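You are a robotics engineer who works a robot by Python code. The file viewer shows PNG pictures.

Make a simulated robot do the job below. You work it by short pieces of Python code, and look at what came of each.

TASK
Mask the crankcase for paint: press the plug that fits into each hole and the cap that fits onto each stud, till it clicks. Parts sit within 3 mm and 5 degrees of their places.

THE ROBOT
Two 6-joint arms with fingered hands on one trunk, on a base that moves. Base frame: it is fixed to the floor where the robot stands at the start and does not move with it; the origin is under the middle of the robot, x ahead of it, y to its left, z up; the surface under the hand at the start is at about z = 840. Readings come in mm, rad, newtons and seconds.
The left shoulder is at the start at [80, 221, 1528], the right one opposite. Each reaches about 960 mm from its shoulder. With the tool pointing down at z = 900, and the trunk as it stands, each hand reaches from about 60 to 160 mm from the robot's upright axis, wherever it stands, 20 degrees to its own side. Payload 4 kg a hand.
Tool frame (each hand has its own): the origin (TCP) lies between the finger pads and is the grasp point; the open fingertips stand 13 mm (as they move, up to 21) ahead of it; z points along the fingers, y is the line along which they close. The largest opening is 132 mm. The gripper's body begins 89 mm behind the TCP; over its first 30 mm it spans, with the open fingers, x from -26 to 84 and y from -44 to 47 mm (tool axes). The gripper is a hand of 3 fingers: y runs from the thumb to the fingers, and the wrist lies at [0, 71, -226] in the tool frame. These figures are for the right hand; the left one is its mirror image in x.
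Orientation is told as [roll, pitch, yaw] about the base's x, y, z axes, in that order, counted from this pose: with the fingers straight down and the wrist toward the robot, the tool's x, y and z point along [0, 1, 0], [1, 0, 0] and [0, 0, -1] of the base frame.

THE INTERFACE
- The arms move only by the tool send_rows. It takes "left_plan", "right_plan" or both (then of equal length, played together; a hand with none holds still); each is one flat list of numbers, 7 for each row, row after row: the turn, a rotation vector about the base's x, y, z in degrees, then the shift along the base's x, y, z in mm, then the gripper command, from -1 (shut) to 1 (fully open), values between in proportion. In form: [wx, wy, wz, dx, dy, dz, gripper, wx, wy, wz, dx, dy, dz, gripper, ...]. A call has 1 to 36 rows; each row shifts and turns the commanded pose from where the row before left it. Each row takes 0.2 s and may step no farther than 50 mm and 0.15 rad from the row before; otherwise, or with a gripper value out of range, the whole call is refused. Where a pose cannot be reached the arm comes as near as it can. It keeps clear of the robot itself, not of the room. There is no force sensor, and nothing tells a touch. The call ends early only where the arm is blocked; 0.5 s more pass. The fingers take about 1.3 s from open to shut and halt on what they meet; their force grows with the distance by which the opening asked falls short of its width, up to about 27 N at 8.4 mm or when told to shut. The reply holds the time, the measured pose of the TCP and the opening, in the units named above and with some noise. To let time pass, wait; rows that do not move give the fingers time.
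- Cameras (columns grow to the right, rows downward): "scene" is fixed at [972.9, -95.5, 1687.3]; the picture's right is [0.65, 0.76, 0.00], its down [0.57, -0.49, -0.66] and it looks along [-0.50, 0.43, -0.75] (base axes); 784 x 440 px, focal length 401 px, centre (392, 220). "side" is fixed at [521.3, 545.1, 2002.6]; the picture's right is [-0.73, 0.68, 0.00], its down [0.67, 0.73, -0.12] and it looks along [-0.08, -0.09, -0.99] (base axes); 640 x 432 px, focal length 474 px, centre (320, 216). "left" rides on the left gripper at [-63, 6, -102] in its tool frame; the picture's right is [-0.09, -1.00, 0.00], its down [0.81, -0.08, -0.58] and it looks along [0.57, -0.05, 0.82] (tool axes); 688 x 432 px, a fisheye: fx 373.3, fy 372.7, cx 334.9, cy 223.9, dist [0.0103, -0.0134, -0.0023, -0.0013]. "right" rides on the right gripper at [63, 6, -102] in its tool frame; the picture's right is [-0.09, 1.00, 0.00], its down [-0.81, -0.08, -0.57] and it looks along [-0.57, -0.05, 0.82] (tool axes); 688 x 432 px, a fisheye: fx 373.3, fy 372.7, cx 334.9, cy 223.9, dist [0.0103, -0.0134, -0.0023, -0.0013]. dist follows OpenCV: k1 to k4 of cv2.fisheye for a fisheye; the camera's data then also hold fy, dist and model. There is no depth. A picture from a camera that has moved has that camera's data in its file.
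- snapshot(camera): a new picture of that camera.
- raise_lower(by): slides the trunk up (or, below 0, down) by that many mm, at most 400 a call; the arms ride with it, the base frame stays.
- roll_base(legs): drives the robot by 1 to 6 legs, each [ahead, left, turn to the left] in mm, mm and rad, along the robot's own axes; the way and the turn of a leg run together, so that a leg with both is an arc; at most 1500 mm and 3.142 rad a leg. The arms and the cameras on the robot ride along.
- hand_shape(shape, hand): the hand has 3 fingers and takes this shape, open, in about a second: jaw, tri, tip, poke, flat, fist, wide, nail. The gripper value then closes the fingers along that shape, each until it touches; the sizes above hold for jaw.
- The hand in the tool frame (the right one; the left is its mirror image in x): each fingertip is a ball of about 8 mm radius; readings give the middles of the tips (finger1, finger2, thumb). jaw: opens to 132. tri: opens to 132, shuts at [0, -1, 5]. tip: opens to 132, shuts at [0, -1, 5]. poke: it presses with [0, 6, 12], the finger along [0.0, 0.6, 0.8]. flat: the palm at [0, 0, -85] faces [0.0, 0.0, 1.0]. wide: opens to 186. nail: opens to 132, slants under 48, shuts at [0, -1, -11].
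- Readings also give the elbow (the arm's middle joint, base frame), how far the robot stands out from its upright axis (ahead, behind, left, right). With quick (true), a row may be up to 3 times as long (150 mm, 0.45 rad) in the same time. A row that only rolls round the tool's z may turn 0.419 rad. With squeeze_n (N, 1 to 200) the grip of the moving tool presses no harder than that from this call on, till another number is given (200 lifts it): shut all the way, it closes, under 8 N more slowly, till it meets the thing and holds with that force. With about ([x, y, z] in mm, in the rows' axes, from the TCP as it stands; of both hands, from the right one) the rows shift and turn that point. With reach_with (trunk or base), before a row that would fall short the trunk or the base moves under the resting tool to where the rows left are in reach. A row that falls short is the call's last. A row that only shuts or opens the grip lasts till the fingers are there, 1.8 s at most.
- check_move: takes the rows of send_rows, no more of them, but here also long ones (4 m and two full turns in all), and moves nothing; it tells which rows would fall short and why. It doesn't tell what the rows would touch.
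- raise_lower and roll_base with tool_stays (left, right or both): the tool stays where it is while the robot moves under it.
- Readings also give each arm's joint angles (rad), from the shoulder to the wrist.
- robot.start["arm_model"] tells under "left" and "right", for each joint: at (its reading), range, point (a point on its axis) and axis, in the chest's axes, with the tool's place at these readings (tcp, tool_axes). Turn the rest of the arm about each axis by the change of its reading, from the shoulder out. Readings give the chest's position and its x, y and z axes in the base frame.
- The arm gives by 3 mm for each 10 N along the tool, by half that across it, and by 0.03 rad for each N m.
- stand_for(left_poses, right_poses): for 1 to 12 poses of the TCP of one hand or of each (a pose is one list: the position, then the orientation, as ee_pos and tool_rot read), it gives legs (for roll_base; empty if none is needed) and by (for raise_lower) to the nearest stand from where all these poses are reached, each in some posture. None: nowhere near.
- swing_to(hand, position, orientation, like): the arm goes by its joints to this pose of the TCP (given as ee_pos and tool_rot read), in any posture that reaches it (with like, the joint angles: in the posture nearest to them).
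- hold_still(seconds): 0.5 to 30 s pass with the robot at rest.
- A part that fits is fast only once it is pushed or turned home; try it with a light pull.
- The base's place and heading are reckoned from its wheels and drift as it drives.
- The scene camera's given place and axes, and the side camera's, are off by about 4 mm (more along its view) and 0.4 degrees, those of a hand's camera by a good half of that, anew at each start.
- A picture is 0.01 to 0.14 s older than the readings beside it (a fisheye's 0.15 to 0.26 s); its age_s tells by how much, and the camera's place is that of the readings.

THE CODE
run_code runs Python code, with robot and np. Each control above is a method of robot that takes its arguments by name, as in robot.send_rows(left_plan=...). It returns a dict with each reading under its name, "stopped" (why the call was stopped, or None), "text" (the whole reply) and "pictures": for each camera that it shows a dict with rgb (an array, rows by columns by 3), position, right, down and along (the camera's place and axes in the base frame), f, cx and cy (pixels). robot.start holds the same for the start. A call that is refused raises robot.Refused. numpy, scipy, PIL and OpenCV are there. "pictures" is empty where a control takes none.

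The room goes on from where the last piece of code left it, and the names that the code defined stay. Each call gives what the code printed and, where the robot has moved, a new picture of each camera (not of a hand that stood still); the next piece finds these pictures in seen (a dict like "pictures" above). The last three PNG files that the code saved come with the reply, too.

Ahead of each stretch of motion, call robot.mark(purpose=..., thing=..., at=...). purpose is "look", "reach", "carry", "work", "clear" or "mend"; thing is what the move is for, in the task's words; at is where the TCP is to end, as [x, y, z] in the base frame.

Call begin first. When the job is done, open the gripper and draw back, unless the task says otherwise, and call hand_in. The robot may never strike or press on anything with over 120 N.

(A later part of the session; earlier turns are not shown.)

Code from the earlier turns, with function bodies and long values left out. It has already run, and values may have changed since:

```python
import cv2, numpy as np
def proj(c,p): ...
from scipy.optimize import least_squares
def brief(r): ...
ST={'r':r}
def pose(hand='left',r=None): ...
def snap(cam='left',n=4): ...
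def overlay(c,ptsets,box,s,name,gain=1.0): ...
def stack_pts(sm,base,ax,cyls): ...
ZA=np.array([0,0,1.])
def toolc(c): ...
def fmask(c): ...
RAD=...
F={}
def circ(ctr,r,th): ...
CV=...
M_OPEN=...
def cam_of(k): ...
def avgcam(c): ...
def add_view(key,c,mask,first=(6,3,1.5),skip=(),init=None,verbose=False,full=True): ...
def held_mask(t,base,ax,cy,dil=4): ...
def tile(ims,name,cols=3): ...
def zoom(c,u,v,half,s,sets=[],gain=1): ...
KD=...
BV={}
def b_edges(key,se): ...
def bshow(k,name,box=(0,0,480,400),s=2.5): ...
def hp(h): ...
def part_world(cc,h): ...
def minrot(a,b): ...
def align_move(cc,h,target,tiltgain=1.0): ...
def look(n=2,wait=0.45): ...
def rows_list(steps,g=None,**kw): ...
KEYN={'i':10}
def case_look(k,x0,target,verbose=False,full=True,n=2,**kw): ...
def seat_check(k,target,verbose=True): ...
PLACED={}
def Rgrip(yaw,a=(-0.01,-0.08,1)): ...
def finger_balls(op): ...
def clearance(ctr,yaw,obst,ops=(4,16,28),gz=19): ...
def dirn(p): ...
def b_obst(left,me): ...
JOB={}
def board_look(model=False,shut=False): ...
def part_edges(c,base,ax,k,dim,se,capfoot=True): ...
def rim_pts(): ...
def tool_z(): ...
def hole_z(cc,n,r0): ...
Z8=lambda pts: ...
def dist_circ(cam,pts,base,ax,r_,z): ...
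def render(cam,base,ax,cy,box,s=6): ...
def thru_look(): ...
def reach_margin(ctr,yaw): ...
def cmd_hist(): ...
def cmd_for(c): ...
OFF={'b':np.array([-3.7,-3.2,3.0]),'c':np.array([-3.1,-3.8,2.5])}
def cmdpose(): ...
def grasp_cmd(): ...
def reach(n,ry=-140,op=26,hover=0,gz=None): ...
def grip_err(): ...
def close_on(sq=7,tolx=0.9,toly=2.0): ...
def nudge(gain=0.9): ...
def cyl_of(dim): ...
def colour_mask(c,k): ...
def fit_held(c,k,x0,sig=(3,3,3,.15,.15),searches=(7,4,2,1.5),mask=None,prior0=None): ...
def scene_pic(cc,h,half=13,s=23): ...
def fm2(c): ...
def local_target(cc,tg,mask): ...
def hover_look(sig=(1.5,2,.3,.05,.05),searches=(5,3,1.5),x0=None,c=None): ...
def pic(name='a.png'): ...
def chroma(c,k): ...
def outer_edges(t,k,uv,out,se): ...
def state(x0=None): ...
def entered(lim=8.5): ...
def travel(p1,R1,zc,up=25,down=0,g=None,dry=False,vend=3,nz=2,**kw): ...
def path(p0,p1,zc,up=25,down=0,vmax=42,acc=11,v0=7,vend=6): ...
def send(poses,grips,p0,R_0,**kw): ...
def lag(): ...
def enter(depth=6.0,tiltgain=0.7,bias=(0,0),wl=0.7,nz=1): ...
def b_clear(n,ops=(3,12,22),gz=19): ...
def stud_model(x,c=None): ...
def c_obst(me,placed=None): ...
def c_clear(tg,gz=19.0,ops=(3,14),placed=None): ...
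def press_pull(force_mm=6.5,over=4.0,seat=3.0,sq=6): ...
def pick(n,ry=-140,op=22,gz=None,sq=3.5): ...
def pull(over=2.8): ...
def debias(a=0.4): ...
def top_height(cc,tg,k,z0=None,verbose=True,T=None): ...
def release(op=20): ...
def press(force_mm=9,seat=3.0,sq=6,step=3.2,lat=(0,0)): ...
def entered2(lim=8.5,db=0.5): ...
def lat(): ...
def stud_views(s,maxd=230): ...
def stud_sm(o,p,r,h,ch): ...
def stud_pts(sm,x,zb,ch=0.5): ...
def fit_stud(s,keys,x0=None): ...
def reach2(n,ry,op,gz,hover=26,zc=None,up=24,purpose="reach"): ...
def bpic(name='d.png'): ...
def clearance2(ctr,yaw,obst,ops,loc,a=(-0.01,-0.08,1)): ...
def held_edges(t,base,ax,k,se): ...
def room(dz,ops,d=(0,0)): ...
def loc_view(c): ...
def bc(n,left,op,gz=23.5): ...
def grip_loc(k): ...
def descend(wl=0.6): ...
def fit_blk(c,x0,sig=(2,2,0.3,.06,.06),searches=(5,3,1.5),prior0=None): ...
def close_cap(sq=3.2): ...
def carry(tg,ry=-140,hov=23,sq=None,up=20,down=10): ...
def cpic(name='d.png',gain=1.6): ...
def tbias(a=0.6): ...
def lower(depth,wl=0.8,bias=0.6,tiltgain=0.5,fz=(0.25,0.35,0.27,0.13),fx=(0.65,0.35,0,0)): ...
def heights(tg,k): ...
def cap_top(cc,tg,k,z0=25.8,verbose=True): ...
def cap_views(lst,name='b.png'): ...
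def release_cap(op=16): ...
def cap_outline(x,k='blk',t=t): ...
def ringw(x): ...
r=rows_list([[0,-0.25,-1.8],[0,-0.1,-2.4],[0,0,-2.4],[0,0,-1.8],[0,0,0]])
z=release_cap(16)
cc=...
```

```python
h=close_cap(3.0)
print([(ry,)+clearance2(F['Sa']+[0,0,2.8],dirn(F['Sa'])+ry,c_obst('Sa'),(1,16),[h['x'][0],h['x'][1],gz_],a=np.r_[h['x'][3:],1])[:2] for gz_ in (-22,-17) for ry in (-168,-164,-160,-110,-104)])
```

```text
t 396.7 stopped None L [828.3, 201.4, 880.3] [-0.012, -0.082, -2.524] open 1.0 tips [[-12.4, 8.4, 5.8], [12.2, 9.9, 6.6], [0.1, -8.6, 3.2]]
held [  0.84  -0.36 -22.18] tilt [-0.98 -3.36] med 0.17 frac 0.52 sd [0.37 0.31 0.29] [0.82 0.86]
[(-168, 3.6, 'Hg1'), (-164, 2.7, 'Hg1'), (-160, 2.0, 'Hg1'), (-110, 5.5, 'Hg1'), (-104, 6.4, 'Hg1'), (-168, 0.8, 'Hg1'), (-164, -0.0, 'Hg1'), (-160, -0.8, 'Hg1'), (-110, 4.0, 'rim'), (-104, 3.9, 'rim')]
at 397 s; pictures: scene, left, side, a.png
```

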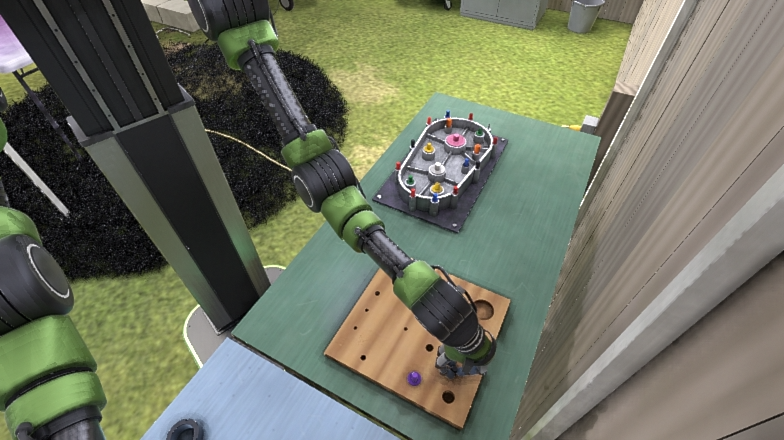

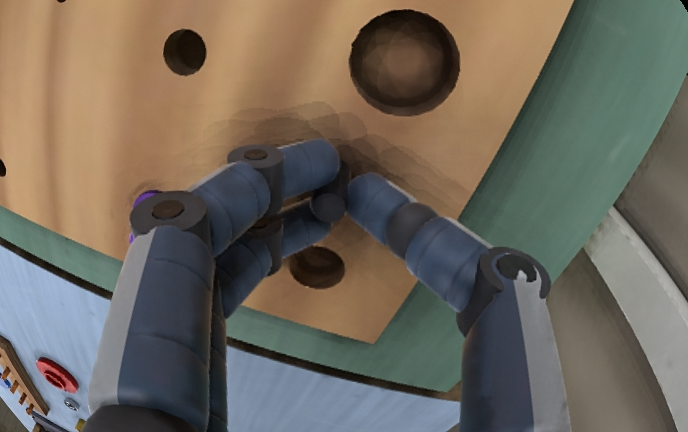

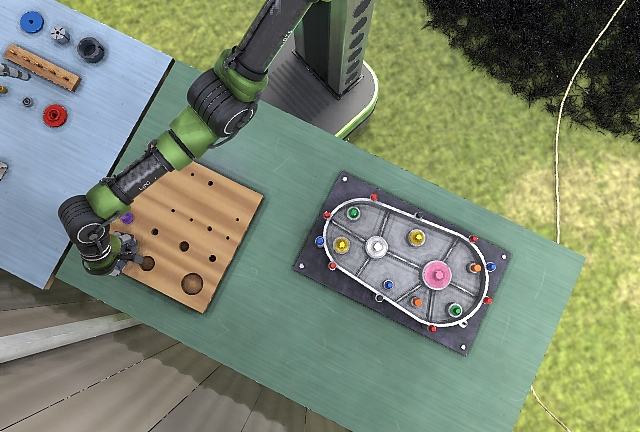

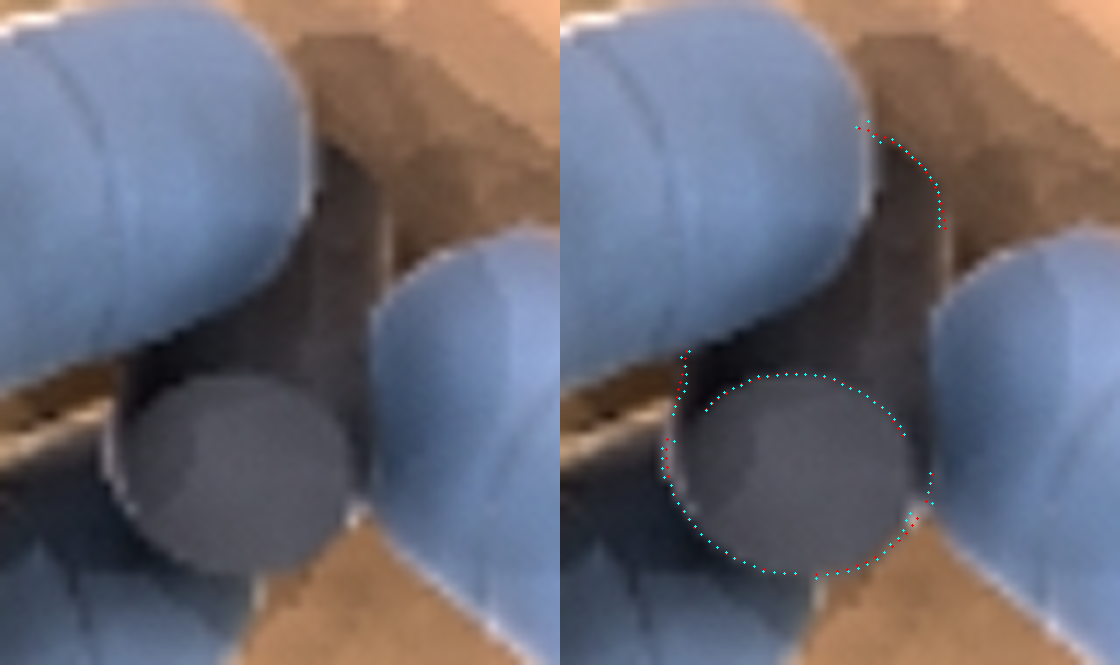

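```python
carry('Sa',-110,hov=30.5,up=26)
cc,h=hover_look(sig=(2,2,.3,.05,.05),searches=(5,3,1.5)); cpic(); print(room(28,(1,)),room(33,(1,)))
```

```text
rows 30 reading-cmd [-5.96 -2.23  4.28] None
t 403.5 stopped None L [357.8, 850.2, 954.4] [-0.016, -0.069, -0.642] open 1.6 tips [[-12.5, 9.3, 4.7], [12.1, 9.2, 4.6], [0.1, -8.6, 3.2]]
held [  0.8   -1.1  -22.19] tilt [-1.05 -2.16] med 0.22 frac 0.38 sd [0.53 0.29 0.29] [1.17 0.81]
v168 n 2 d [ 1.69 -0.61  0.24  1.41  2.57 -3.01] zg [899.73 892.02 887.84]
virt-cmd [-3.95 -2.73  3.99] local target [-0.14 -0.13  0.  ] 29 part-target [ 0.16  1.4  32.31] lean [-1.24  0.77] ['Hg1', 'Sa']
(7.6, 'Hg1', [-11.0, 8.0, 9.0]) (5.3, 'rim', [-11.0, 8.0, 9.0])
at 403 s; pictures: scene, left, side, d.png
```

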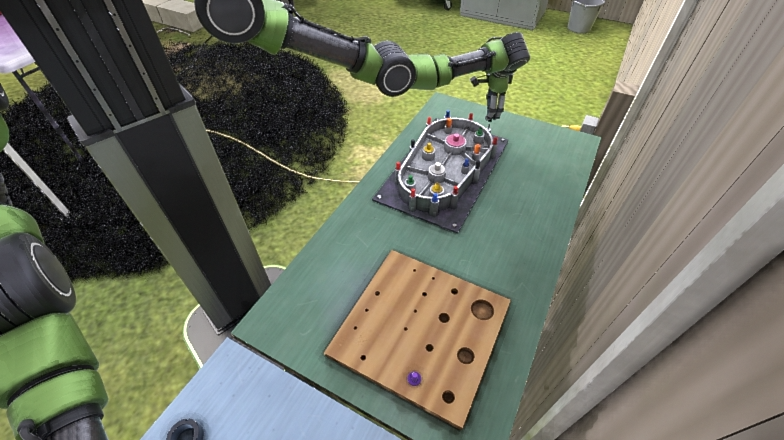

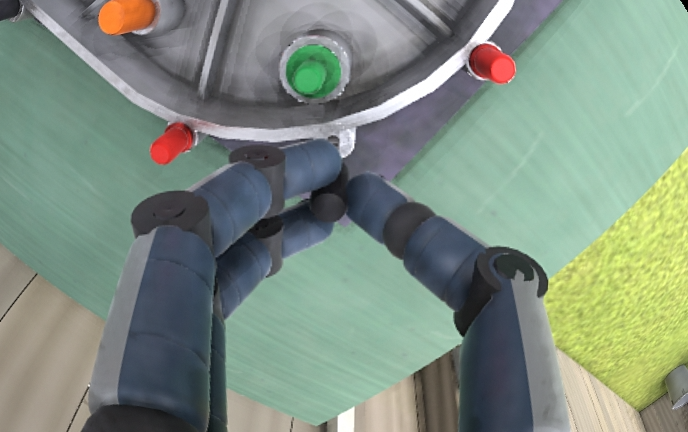

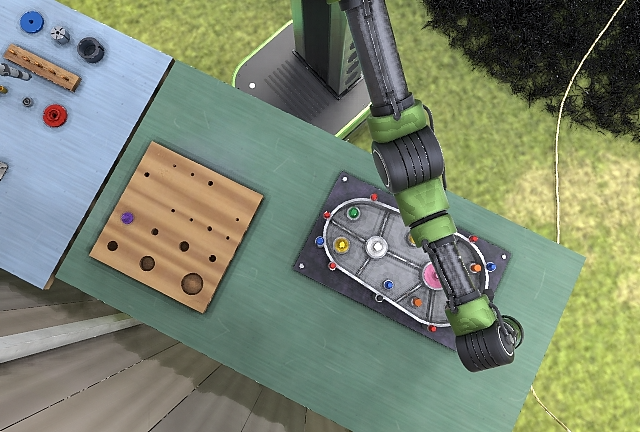

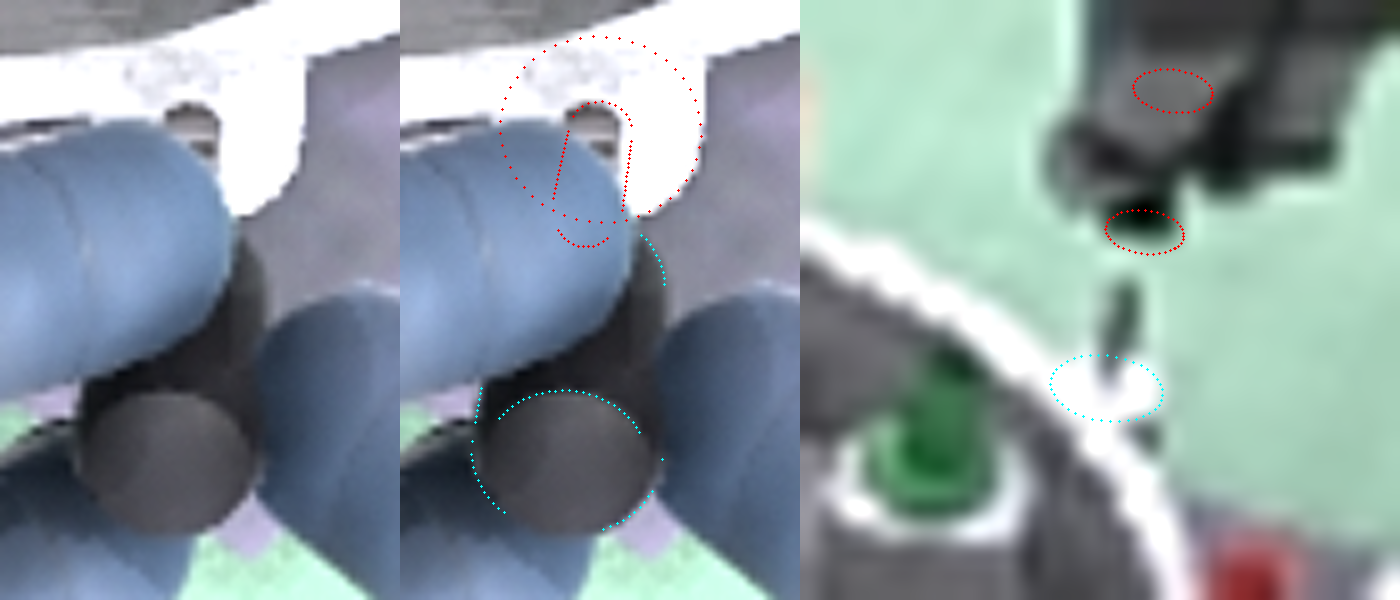

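```python
Rn=toolc(cam_of(JOB['ck']))[1]; side=np.r_[0.55*Rn[:2,1],0]; print(side)
JOB['T']=JOB['T']+side
lower(26.3,wl=0.75,bias=0.4,tiltgain=0.5)
cc,h=hover_look(sig=(1.5,1.5,.3,.04,.04),searches=(4,2,1.5),x0=JOB['h']['x']); JOB['T']=JOB['T']+side; cpic()
w,ax=part_world(cc,h); print('to aim',w[:2]-JOB['T'][:2]-tbias(0.4))
```

```text
[ 0.44 -0.33  0.  ]
lower [ 0.43 -0.99 -6.01] [0. 0. 0.]
lag -0.44 None open 1.6 [[-12.5, 9.3, 4.7], [12.1, 9.2, 4.6], [0.1, -8.6, 3.2]]
held [  0.82  -1.17 -22.19] tilt [-1.08 -1.87] med 0.19 frac 0.38 sd [0.49 0.29 0.29] [1.09 0.81]
v169 n 5 d [ 1.91 -0.83  1.17 -0.22  1.4  -1.44] zg [899.74 892.04 887.85]
virt-cmd [-3.69 -4.01  4.48] local target [-0.02 -0.03  0.  ] 34 part-target [ 0.89 -1.02 26.79] lean [-1.66  1.13] ['Hg1', 'L3', 'Sa', 'Sb', 'Se']
to aim [ 0.21 -1.  ]
at 405 s; pictures: scene, left, side, d.png
```

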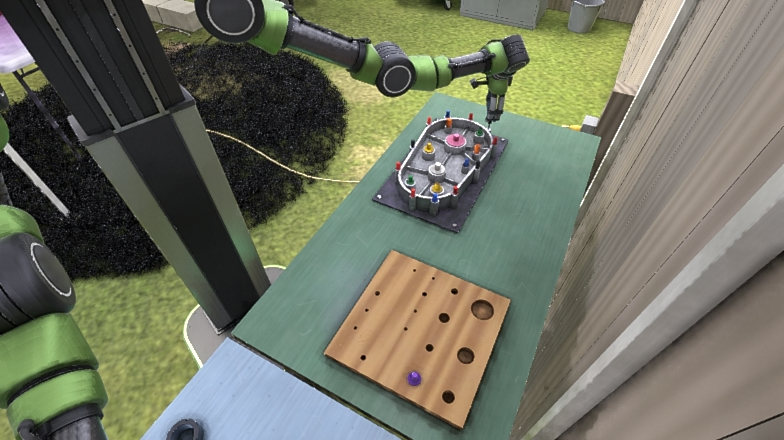

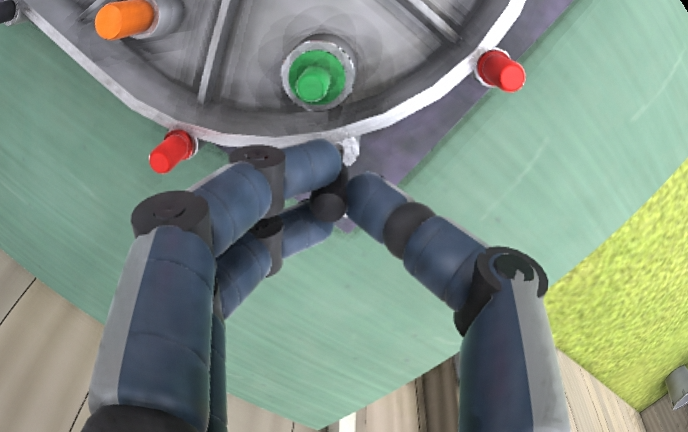

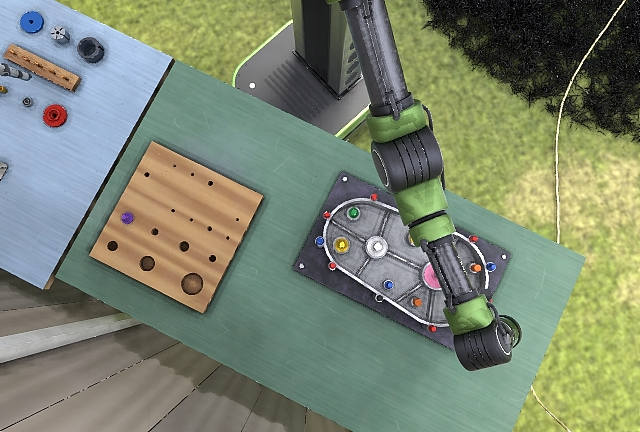

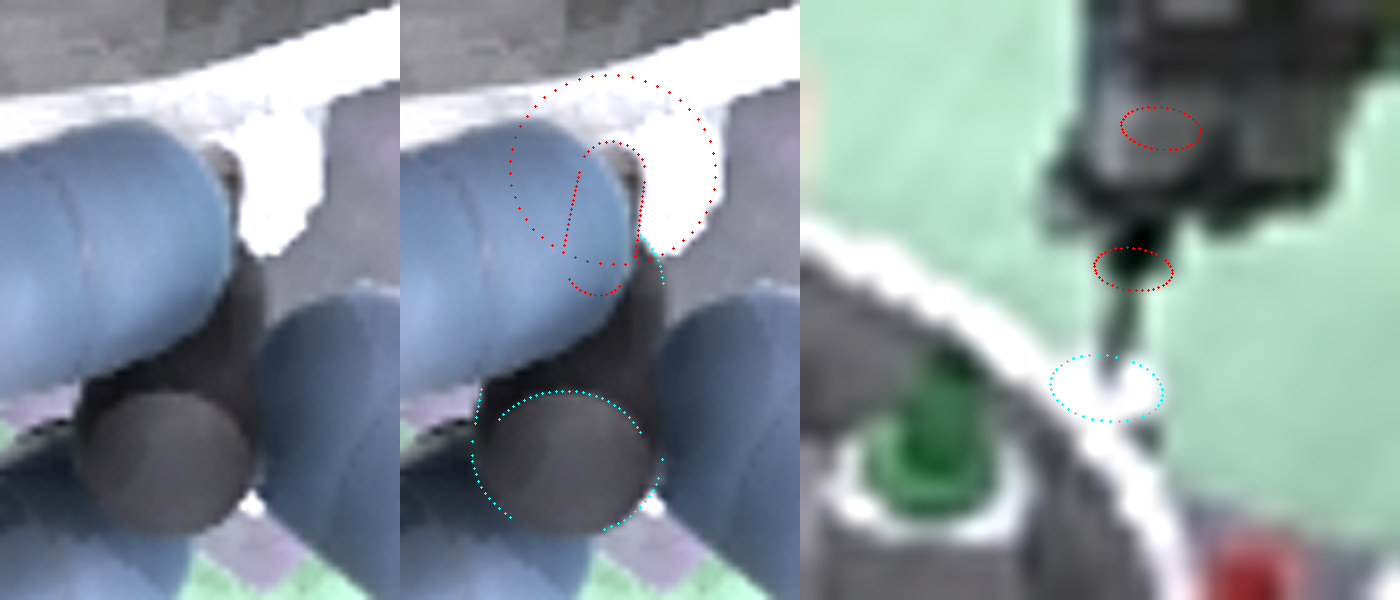

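```python
r=rows_list([[-0.1,0.5,-1.5],[0,0.1,-2.5],[0,0,-2.7],[0,0,-2.3],[0,0,0]]); print('lag',lag(),r['left_fingertips'])
cc,h=hover_look(sig=(1.5,1.5,0.8,.04,.05),searches=(6,4,2,1.5),x0=JOB['h']['x']); JOB['T']=JOB['T']+side; cpic(); print(cap_top(cc,'Sa','blk',z0=40.5)[0])
w,ax=part_world(cc,h); print('to aim',w[:2]-JOB['T'][:2]-tbias(0.4))
```

```text
lag -0.8400610181975479 [[-12.5, 9.3, 4.7], [12.1, 9.2, 4.6], [0.1, -8.6, 3.2]]
held [  0.72  -0.72 -22.14] tilt [-0.26 -3.45] med 0.23 frac 0.43 sd [0.58 0.29 0.67] [1.02 0.81]
v170 n 4 d [ 1.47 -1.28  1.27 -0.82  1.55 -3.39] zg [899.71 892.01 887.81]
virt-cmd [-3.1  -3.95  4.35] local target [-0.05 -0.03  0.  ] 32 part-target [ 1.02 -0.27 17.72] lean [0.12 0.91] ['Hg1', 'Sa', 'Sb', 'Se']
Sa blk cap top 42.05 side 0.66 n 48 med 0.17 hand [361.   848.09 939.45]
42.051184212664026
to aim [ 0.35 -0.25]
at 406 s; pictures: scene, left, side, d.png
```

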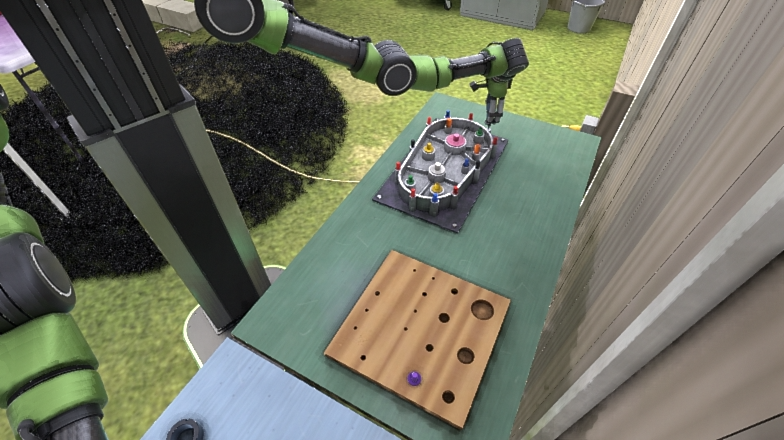

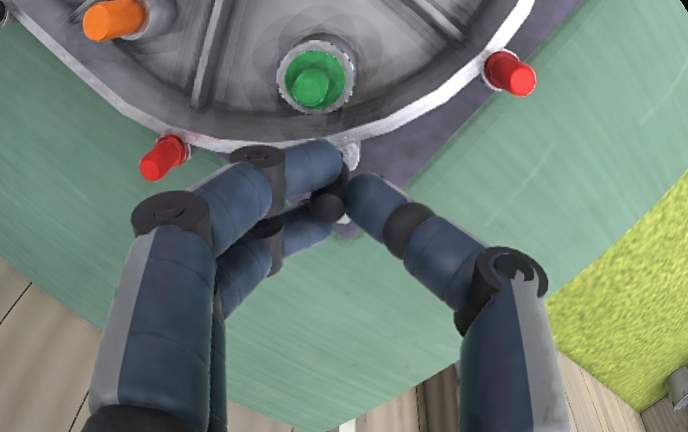

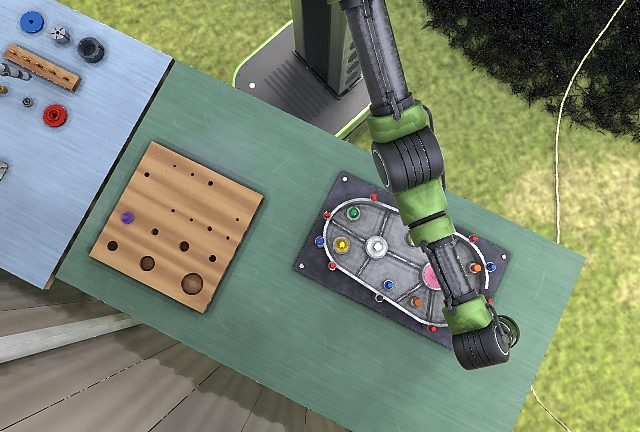

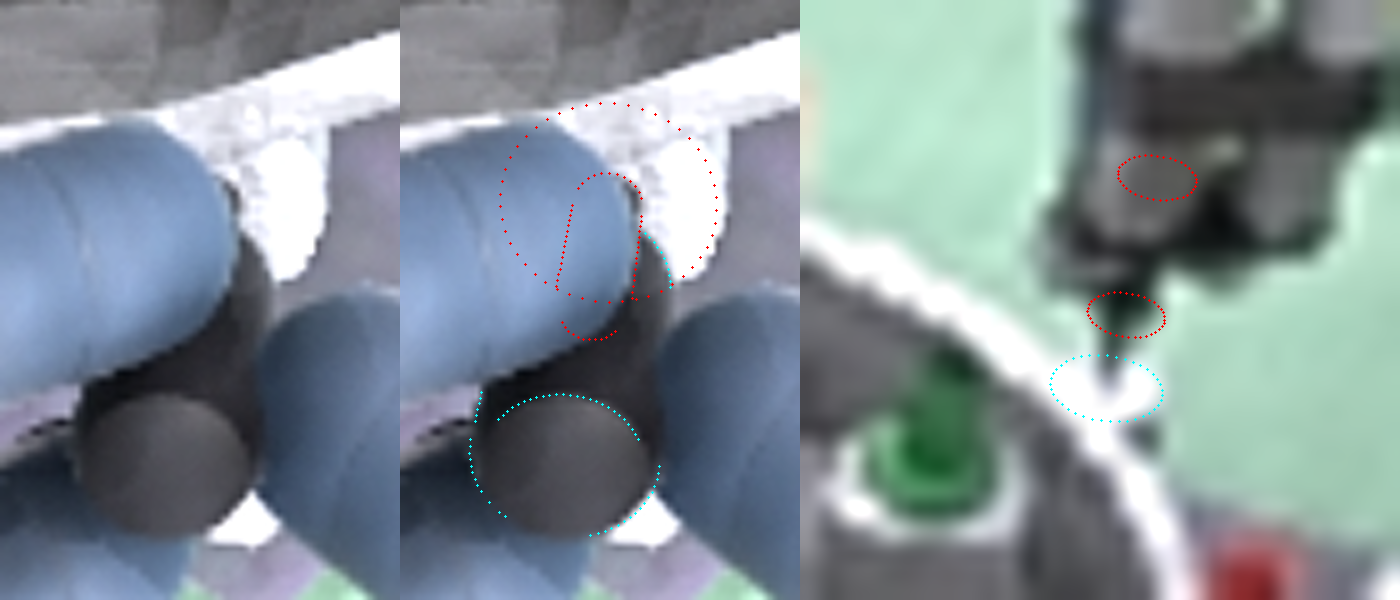

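```python
if press(9,seat=2.3,sq=6,lat=(-0.4,0.3)):
    pull(3.8); cap_views([loc_view(JOB['cb']),loc_view(JOB['cq'])]); print('virt-cmd',JOB['pq']-cmdpose()[0])
```

```text
v171 n 2 d [ 2.36 -0.53  0.37  1.05  1.43 -2.18] zg [899.71 892.01 887.81]
PRESS to go was 15.4, hand moved [ -1.04   1.09 -19.01] lag 5.4 None 0.5 [[-12.5, 9.3, 4.7], [11.2, 6.6, 5.1], [-0.5, -8.4, 3.3]]
v172 n 4 d [ 2.08 -0.67 -0.34  0.87  1.78 -3.69] zg [899.71 892.01 887.81]
PULL hand moved [ 0.09 -0.23  2.64] by reading 2.7 lag -1.2 None [[-11.9, 9.1, 5.4], [11.8, 6.6, 3.8], [0.0, -7.6, 4.1]]
CHECK
v173 n 2 d [ 2.36 -0.53  0.37  1.05  1.43 -2.18] zg [899.71 892.01 887.81]
v174 n 4 d [ 2.08 -0.67 -0.34  0.87  1.78 -3.69] zg [899.71 892.01 887.81]
Sa blk cap top 25.04 side 0.54 n 48 med 0.24 hand [359.97 849.18 920.44]
Sa blk cap top 25.80 side 0.64 n 47 med 0.19 hand [360.06 848.95 923.08]
virt-cmd [-3.64 -3.39  1.44]
at 409 s; pictures: scene, left, side, c.png, b.png
```

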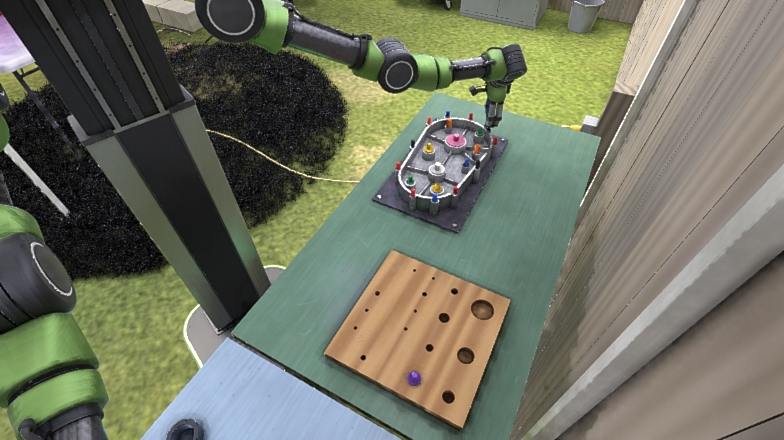

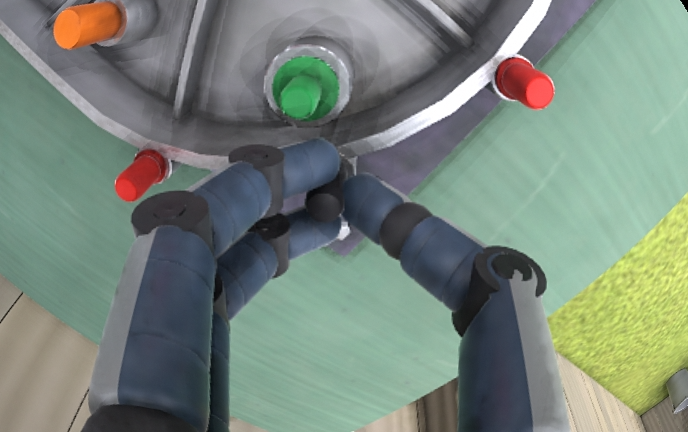

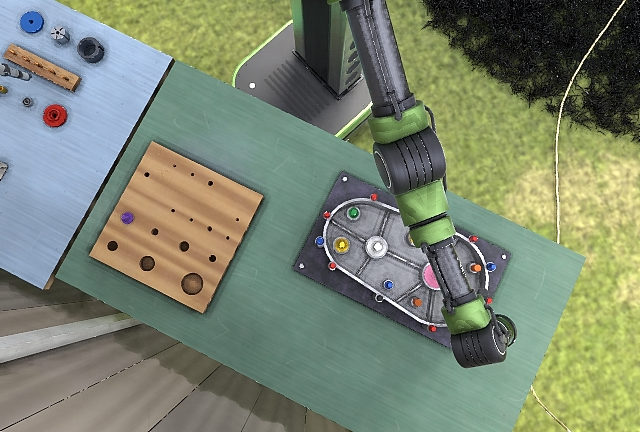

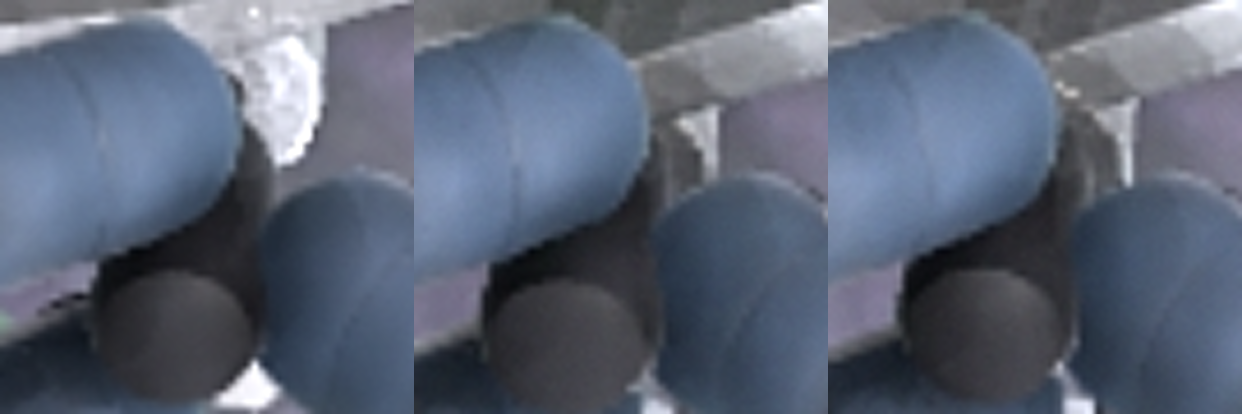

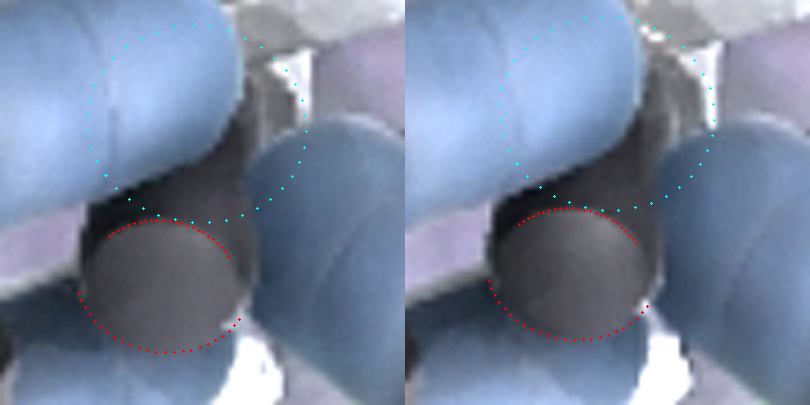

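```python
r=rows_list([[0,0,1.0],[0,0,0.6],[0,0,0]]); JOB['zq']=pose()[0][2]
cn=loc_view(look(3,0.3)); JOB['pq']=toolc(cn)[0]; print('virt-cmd',toolc(cn)[0]-cmdpose()[0],r['left_fingertips'])
cap_views([loc_view(JOB['cq']),cn])
```

```text
v175 n 3 d [ 2.25 -0.75 -0.33  0.68  1.37 -1.83] zg [899.71 892.01 887.81]
virt-cmd [-3.4  -3.53  0.28] [[-11.9, 9.1, 5.4], [11.8, 6.6, 3.8], [0.0, -7.6, 4.1]]
v176 n 4 d [ 2.08 -0.67 -0.34  0.87  1.78 -3.69] zg [899.71 892.01 887.81]
Sa blk cap top 25.80 side 0.64 n 47 med 0.19 hand [360.06 848.95 923.08]
Sa blk cap top 25.37 side 0.63 n 47 med 0.14 hand [360.3  848.81 923.52]
at 410 s; pictures: scene, side, b.png
```

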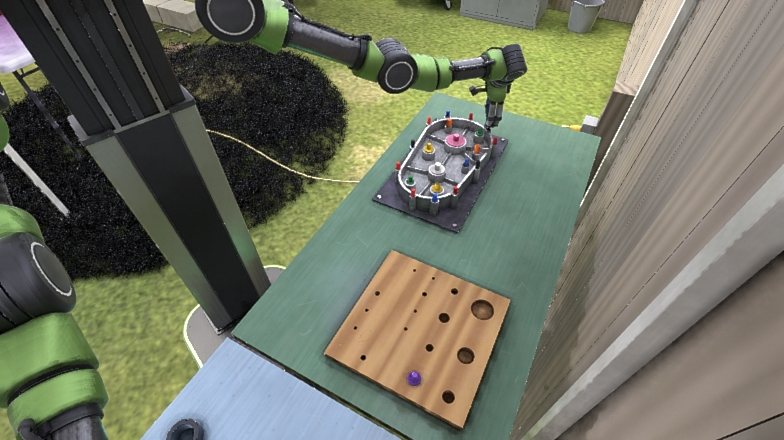

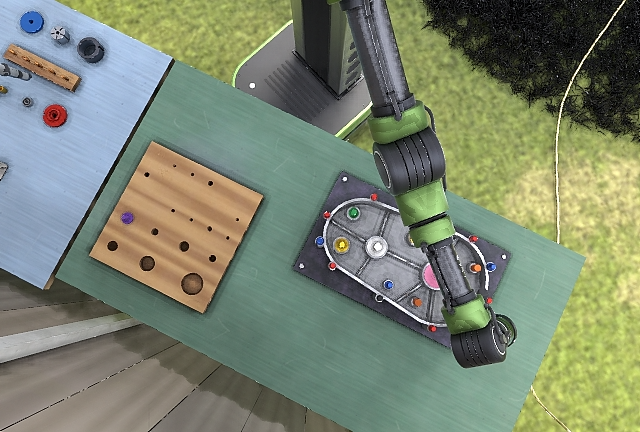

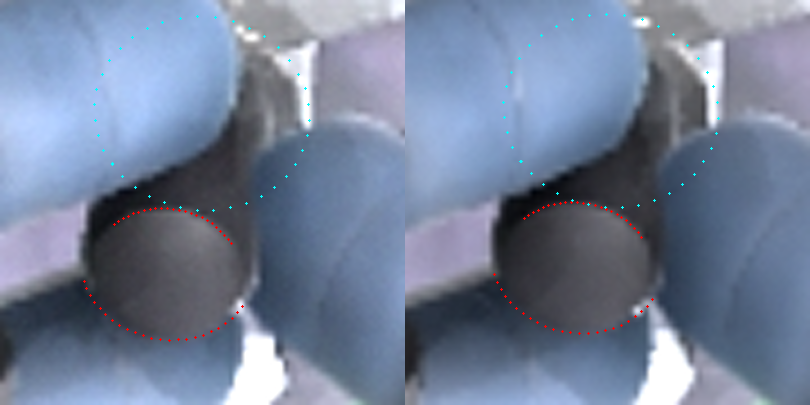

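```python
z=release_cap(16)
if abs(z-25.6)<0.9:
    pe=np.array([250.,610.,1030.]); Re=Rgrip(dirn(pe)-148)
    robot.mark(purpose="clear",thing="crankcase",at=pe.tolist())
    travel(pe,Re,1030,up=40,down=0,g=1.0,nz=1); brief(ST['r'])
```

```text
v177 n 3 d [ 1.73 -1.18  1.    0.16  1.72 -2.16] zg [899.69 891.99 887.79]
seated blk Sa offset [ 0.36 -0.14  2.33] lean [ 0.29 -0.32] med 0.15 58 89
sprang up by reading 1.9, by picture 2.7 open 16.4
Sa blk cap top 25.54 side 0.55 n 48 med 0.13 hand [361.59 849.26 926.2 ]
rows 17 reading-cmd [-5.6 -3.1  3.4] None
t 415.2 stopped None L [244.4, 606.9, 1033.4] [-0.011, -0.085, -1.214] open 131.4 tips [[-11.8, 73.8, 5.8], [12.2, 74.0, 4.4], [-0.3, -75.4, 4.1]]
at 415 s; pictures: scene, left, side, b.png
```

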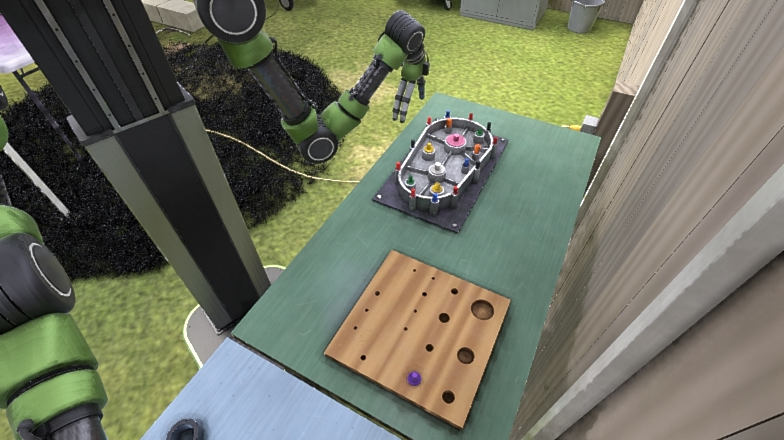

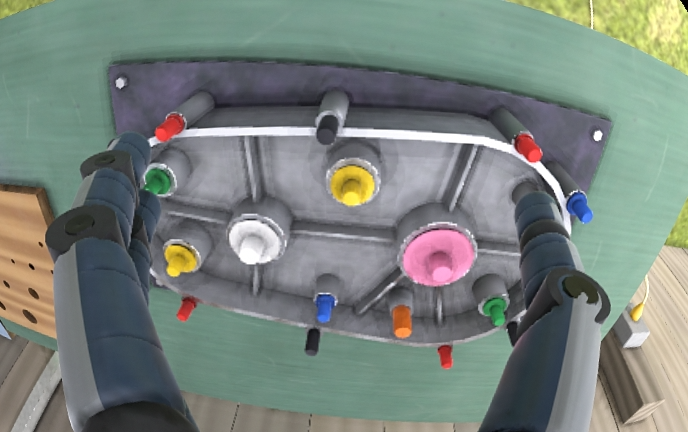

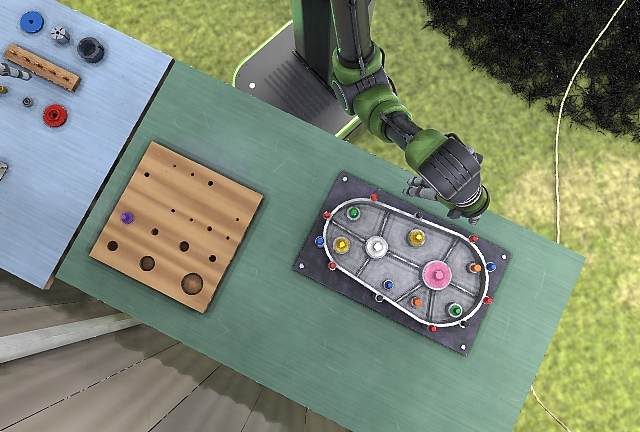

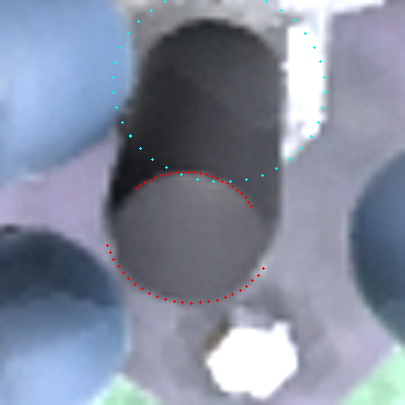

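```python
sd=snap('side',8); sc=snap('scene',8); c=look(4,0)
overlay(sd,[],(285,160,520,365),5,'a.png',1.1); overlay(sc,[],(365,100,520,240),7,'c.png',1.1)
KEYN['i']+=1; key='v%d'%KEYN['i']; t=avgcam(c); m=fmask(c)
for tg,kk in PLACED.items(): m=m|held_mask(t,F[tg]+[0,0,3],ZA,cyl_of(KD[kk]),3)
cc=add_view(key,c,m,full=False)
print(len(PLACED),[n for n in F if n not in PLACED])
keys=[key]+[k for k in ('v177','v170','v165','v160','v159','v155','v147','v141') if k in CV]
for tg,k in PLACED.items():
    zs=[]
    for ky in keys:
        cv=cam_of(ky); top=F[tg]+[0,0,2.8+KD[k][2]]
        if (top-cv['position'])@cv['along']<30: continue
        uv=proj(cv,top)
        if not(15<uv[0]<673 and 15<uv[1]<417): continue
        if tg in('Sa',) and ky not in(key,'v177'): continue
        if tg=='Sc' and ky not in(key,'v177','v170','v165'): continue
        if tg=='Sb' and ky in('v147','v141'): continue
        if fmask(cv)[int(uv[1])-6:int(uv[1])+7,int(uv[0])-6:int(uv[0])+7].mean()>0.3 and k not in('blue','blk'): continue
        zs.append(round(cap_top(cv,tg,k,z0=2.8+KD[k][2],verbose=False)[0]-KD[k][2],1))
    print(tg,k,[float(z) for z in zs])
overlay(cc,[],(100,60,620,390),2,'d.png',1.1)
```

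```text
v178 n 5 d [ 1.2  -1.94  0.44  1.49  1.17 -1.67] zg [899.69 891.99 887.79]
20 []
Hpink pink [4.6]
Hwhite white [3.9, 4.6, 4.4]
Hy1 ye [5.8, 5.7, 5.6, 5.1, 5.6]
Hy2 ye [4.1, 4.0]
Hg1 gr [3.7, 2.8, 6.1, 3.6, 3.0, 4.2]
Hg2 gr [4.1, 3.8, 3.1]
Hb_in blue [4.2, 4.5, 3.9, 0.9, 4.7, 7.4]
L5 blue [2.4, 4.8, 4.1, 3.4]
L1 blue [3.7, 4.0, 3.2]
L2 red [9.8, 3.8, 3.3, 4.2, 4.3, 4.3]
L8 red [3.4, 3.8, 3.8, 3.8, 3.5]
L3 red [4.1, 4.5, 3.9, 4.1]
L4 red [4.6, 4.0, 4.6, 4.0]
L6 red [13.5, 4.5, 4.0, 3.3]
L7 red [4.3, 4.0, 4.2, 3.5]
Se or [3.6, 3.6, 3.1, 3.8, 3.5, 2.6, 2.5, 3.7]
Sd or [3.0, 3.1, 3.1, 3.0]
Sb blk [3.5, 2.7]
Sc blk [2.6, 3.0]
Sa blk [-1.3, 2.5]
at 415 s; pictures: a.png, c.png, d.png
```

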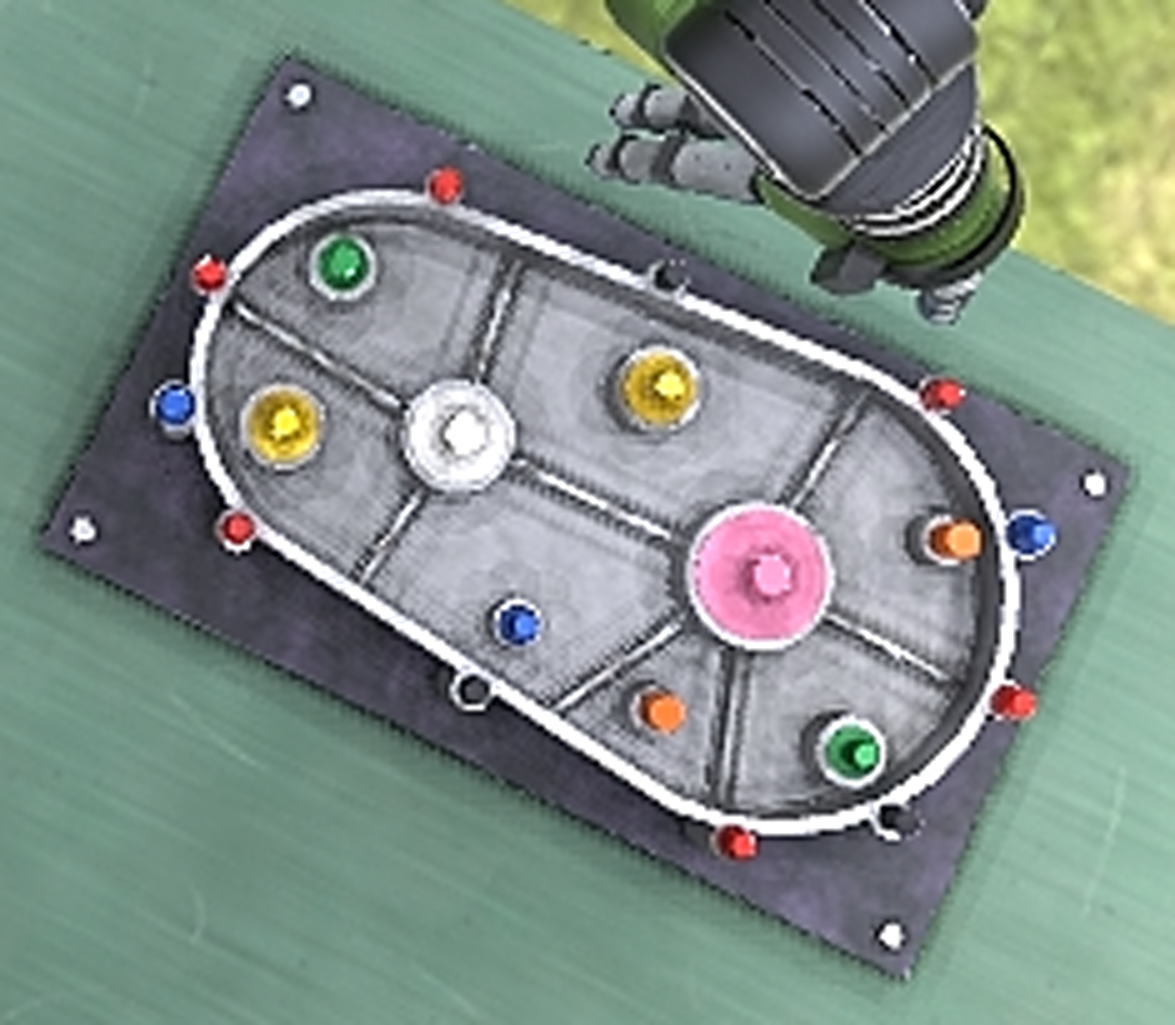

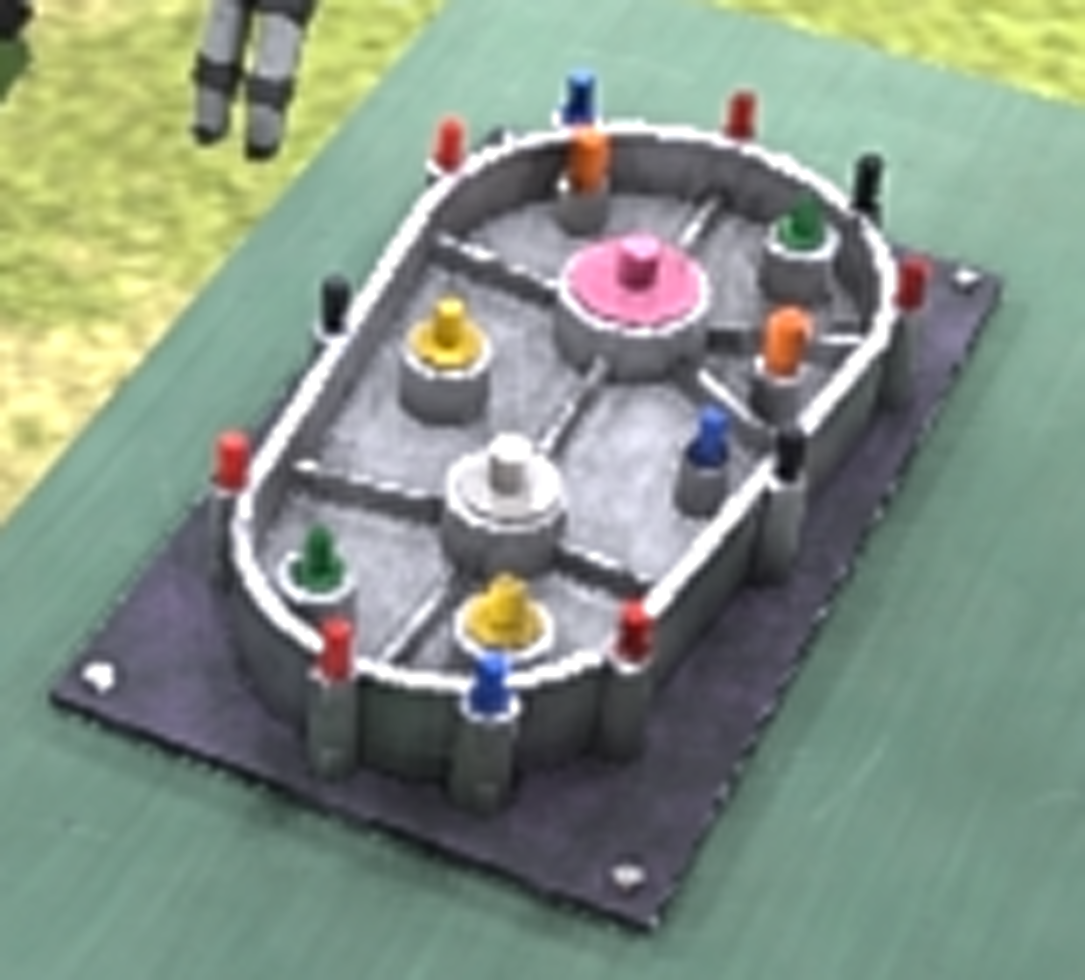

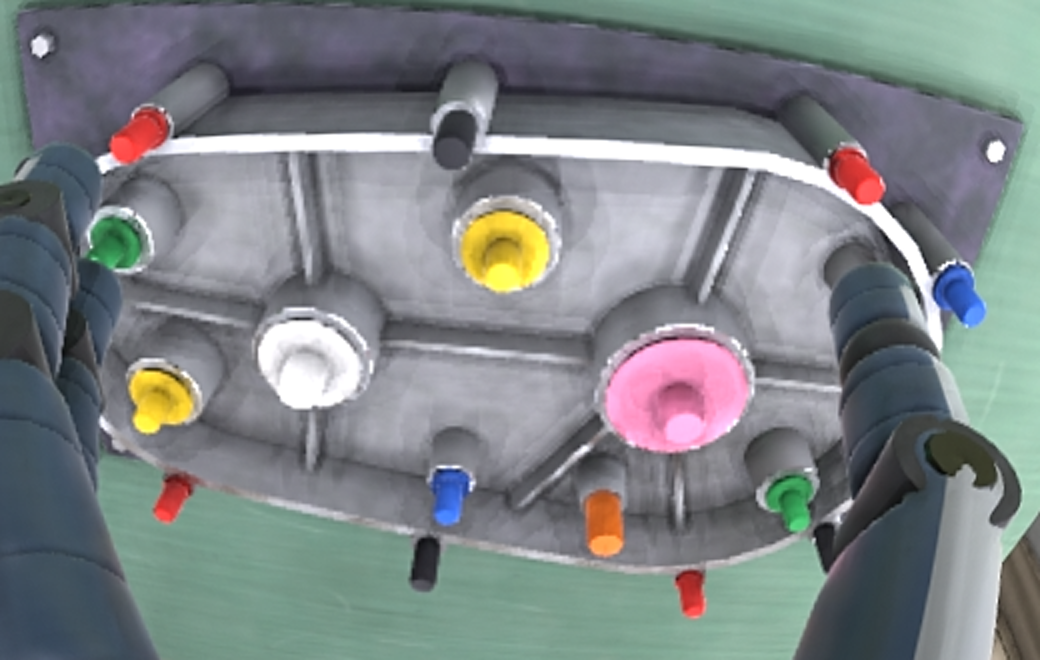

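```python
def multi_fit(tg,k,keys,ret=False):
    x=np.r_[F[tg]+[0,0,3.3],0,0]; cy=cyl_of(KD[k]); cams=[]
    for ky in keys:
        cv=cam_of(ky); cv=dict(cv,mask=cv2.dilate(fmask(cv),np.ones((9,9),np.uint8)))
        if (F[tg]-cv['position'])@cv['along']<40 or np.linalg.norm(F[tg]-cv['position'])>300: continue
        uv=proj(cv,np.array([F[tg],F[tg]+[0,0,22]]))
        if (uv[:,0]<25).any() or (uv[:,0]>663).any() or (uv[:,1]<25).any() or (uv[:,1]>407).any(): continue
        if CV[ky]['c']['mask'] is not None and (M_OPEN|fmask(cv))[uv[:,1].astype(int),uv[:,0].astype(int)].any(): continue
        cams.append((ky,cv))
    for se in (3,2,1.2):
        obs=[(cv,)+part_edges(cv,x[:3],np.r_[x[3:],1],k,KD[k],se,capfoot=k in('pink','white','ye'))[:3] for ky,cv in cams]
        f=lambda y:np.concatenate([((proj(cv,stack_pts(sm,y[:3],np.r_[y[3:],1],cy)[0])-m_)*nr).sum(1) for cv,sm,m_,nr in obs if len(sm)])
        res=least_squares(f,x,loss='cauchy',f_scale=.4,x_scale=[1,1,1,.05,.05]); x=res.x
    print(tg,k,'offset',np.round(x[:3]-F[tg],2),'lean',np.round(np.degrees(x[3:]),1),'med %.2f'%np.median(np.abs(res.fun)),len(cams),'az',sorted({int(round(np.degrees(np.arctan2(*(cv['position']-F[tg])[[1,0]]))/20)*20) for _,cv in cams}))
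    return x,cams
late=[k for k in CV if k[0]=='v' and int(k[1:])>=62]
out={}
for tg in ('Hy1','Hy2','Hwhite','Hpink','Hg1','Hg2'): out[tg]=multi_fit(tg,PLACED[tg],late)
ims=[]
for tg,kys in (('Hy1',('v121','v133','v165','v96')),('Hy2',('v121','v108','v115','v155'))):
    for ky in kys:
        cv=cam_of(ky); u,v=proj(cv,F[tg]+[0,0,6]); s_=np.linalg.norm(F[tg]-cv['position']); hf=int(373*27/s_)
        im=zoom(cv,u,v,hf,6,[np.vstack([circ(F[tg]+[0,0,3.2],16.0,np.linspace(0,6.28,60))]),circ(F[tg],RAD[tg][1],np.linspace(0,6.28,60))],1.0); ims.append(cv2.resize(im,(400,400),interpolation=cv2.INTER_AREA))
tile(ims,'c.png',4)
```

```text
Hy1 ye offset [ 0.54 -0.15  5.13] lean [-0.3  0. ] med 0.23 12 az [-160, -120, 140, 160]
Hy2 ye offset [-0.01 -0.    3.88] lean [0.1 0.1] med 0.24 17 az [-160, -140, 100, 120]
Hwhite white offset [0.28 0.08 4.01] lean [-0.5 -0. ] med 0.33 6 az [-140, -100, 100]
Hpink pink offset [ 0.1  -0.13  4.18] lean [-0.3  0.1] med 0.26 6 az [140]
Hg1 gr offset [ 0.16 -0.09  3.96] lean [-0.2 -0.5] med 0.28 13 az [-160, -140, -100]
Hg2 gr offset [-0.01 -0.29  3.79] lean [-0.6  0.3] med 0.24 5 az [-180, -120, 180]
at 415 s; pictures: c.png
```

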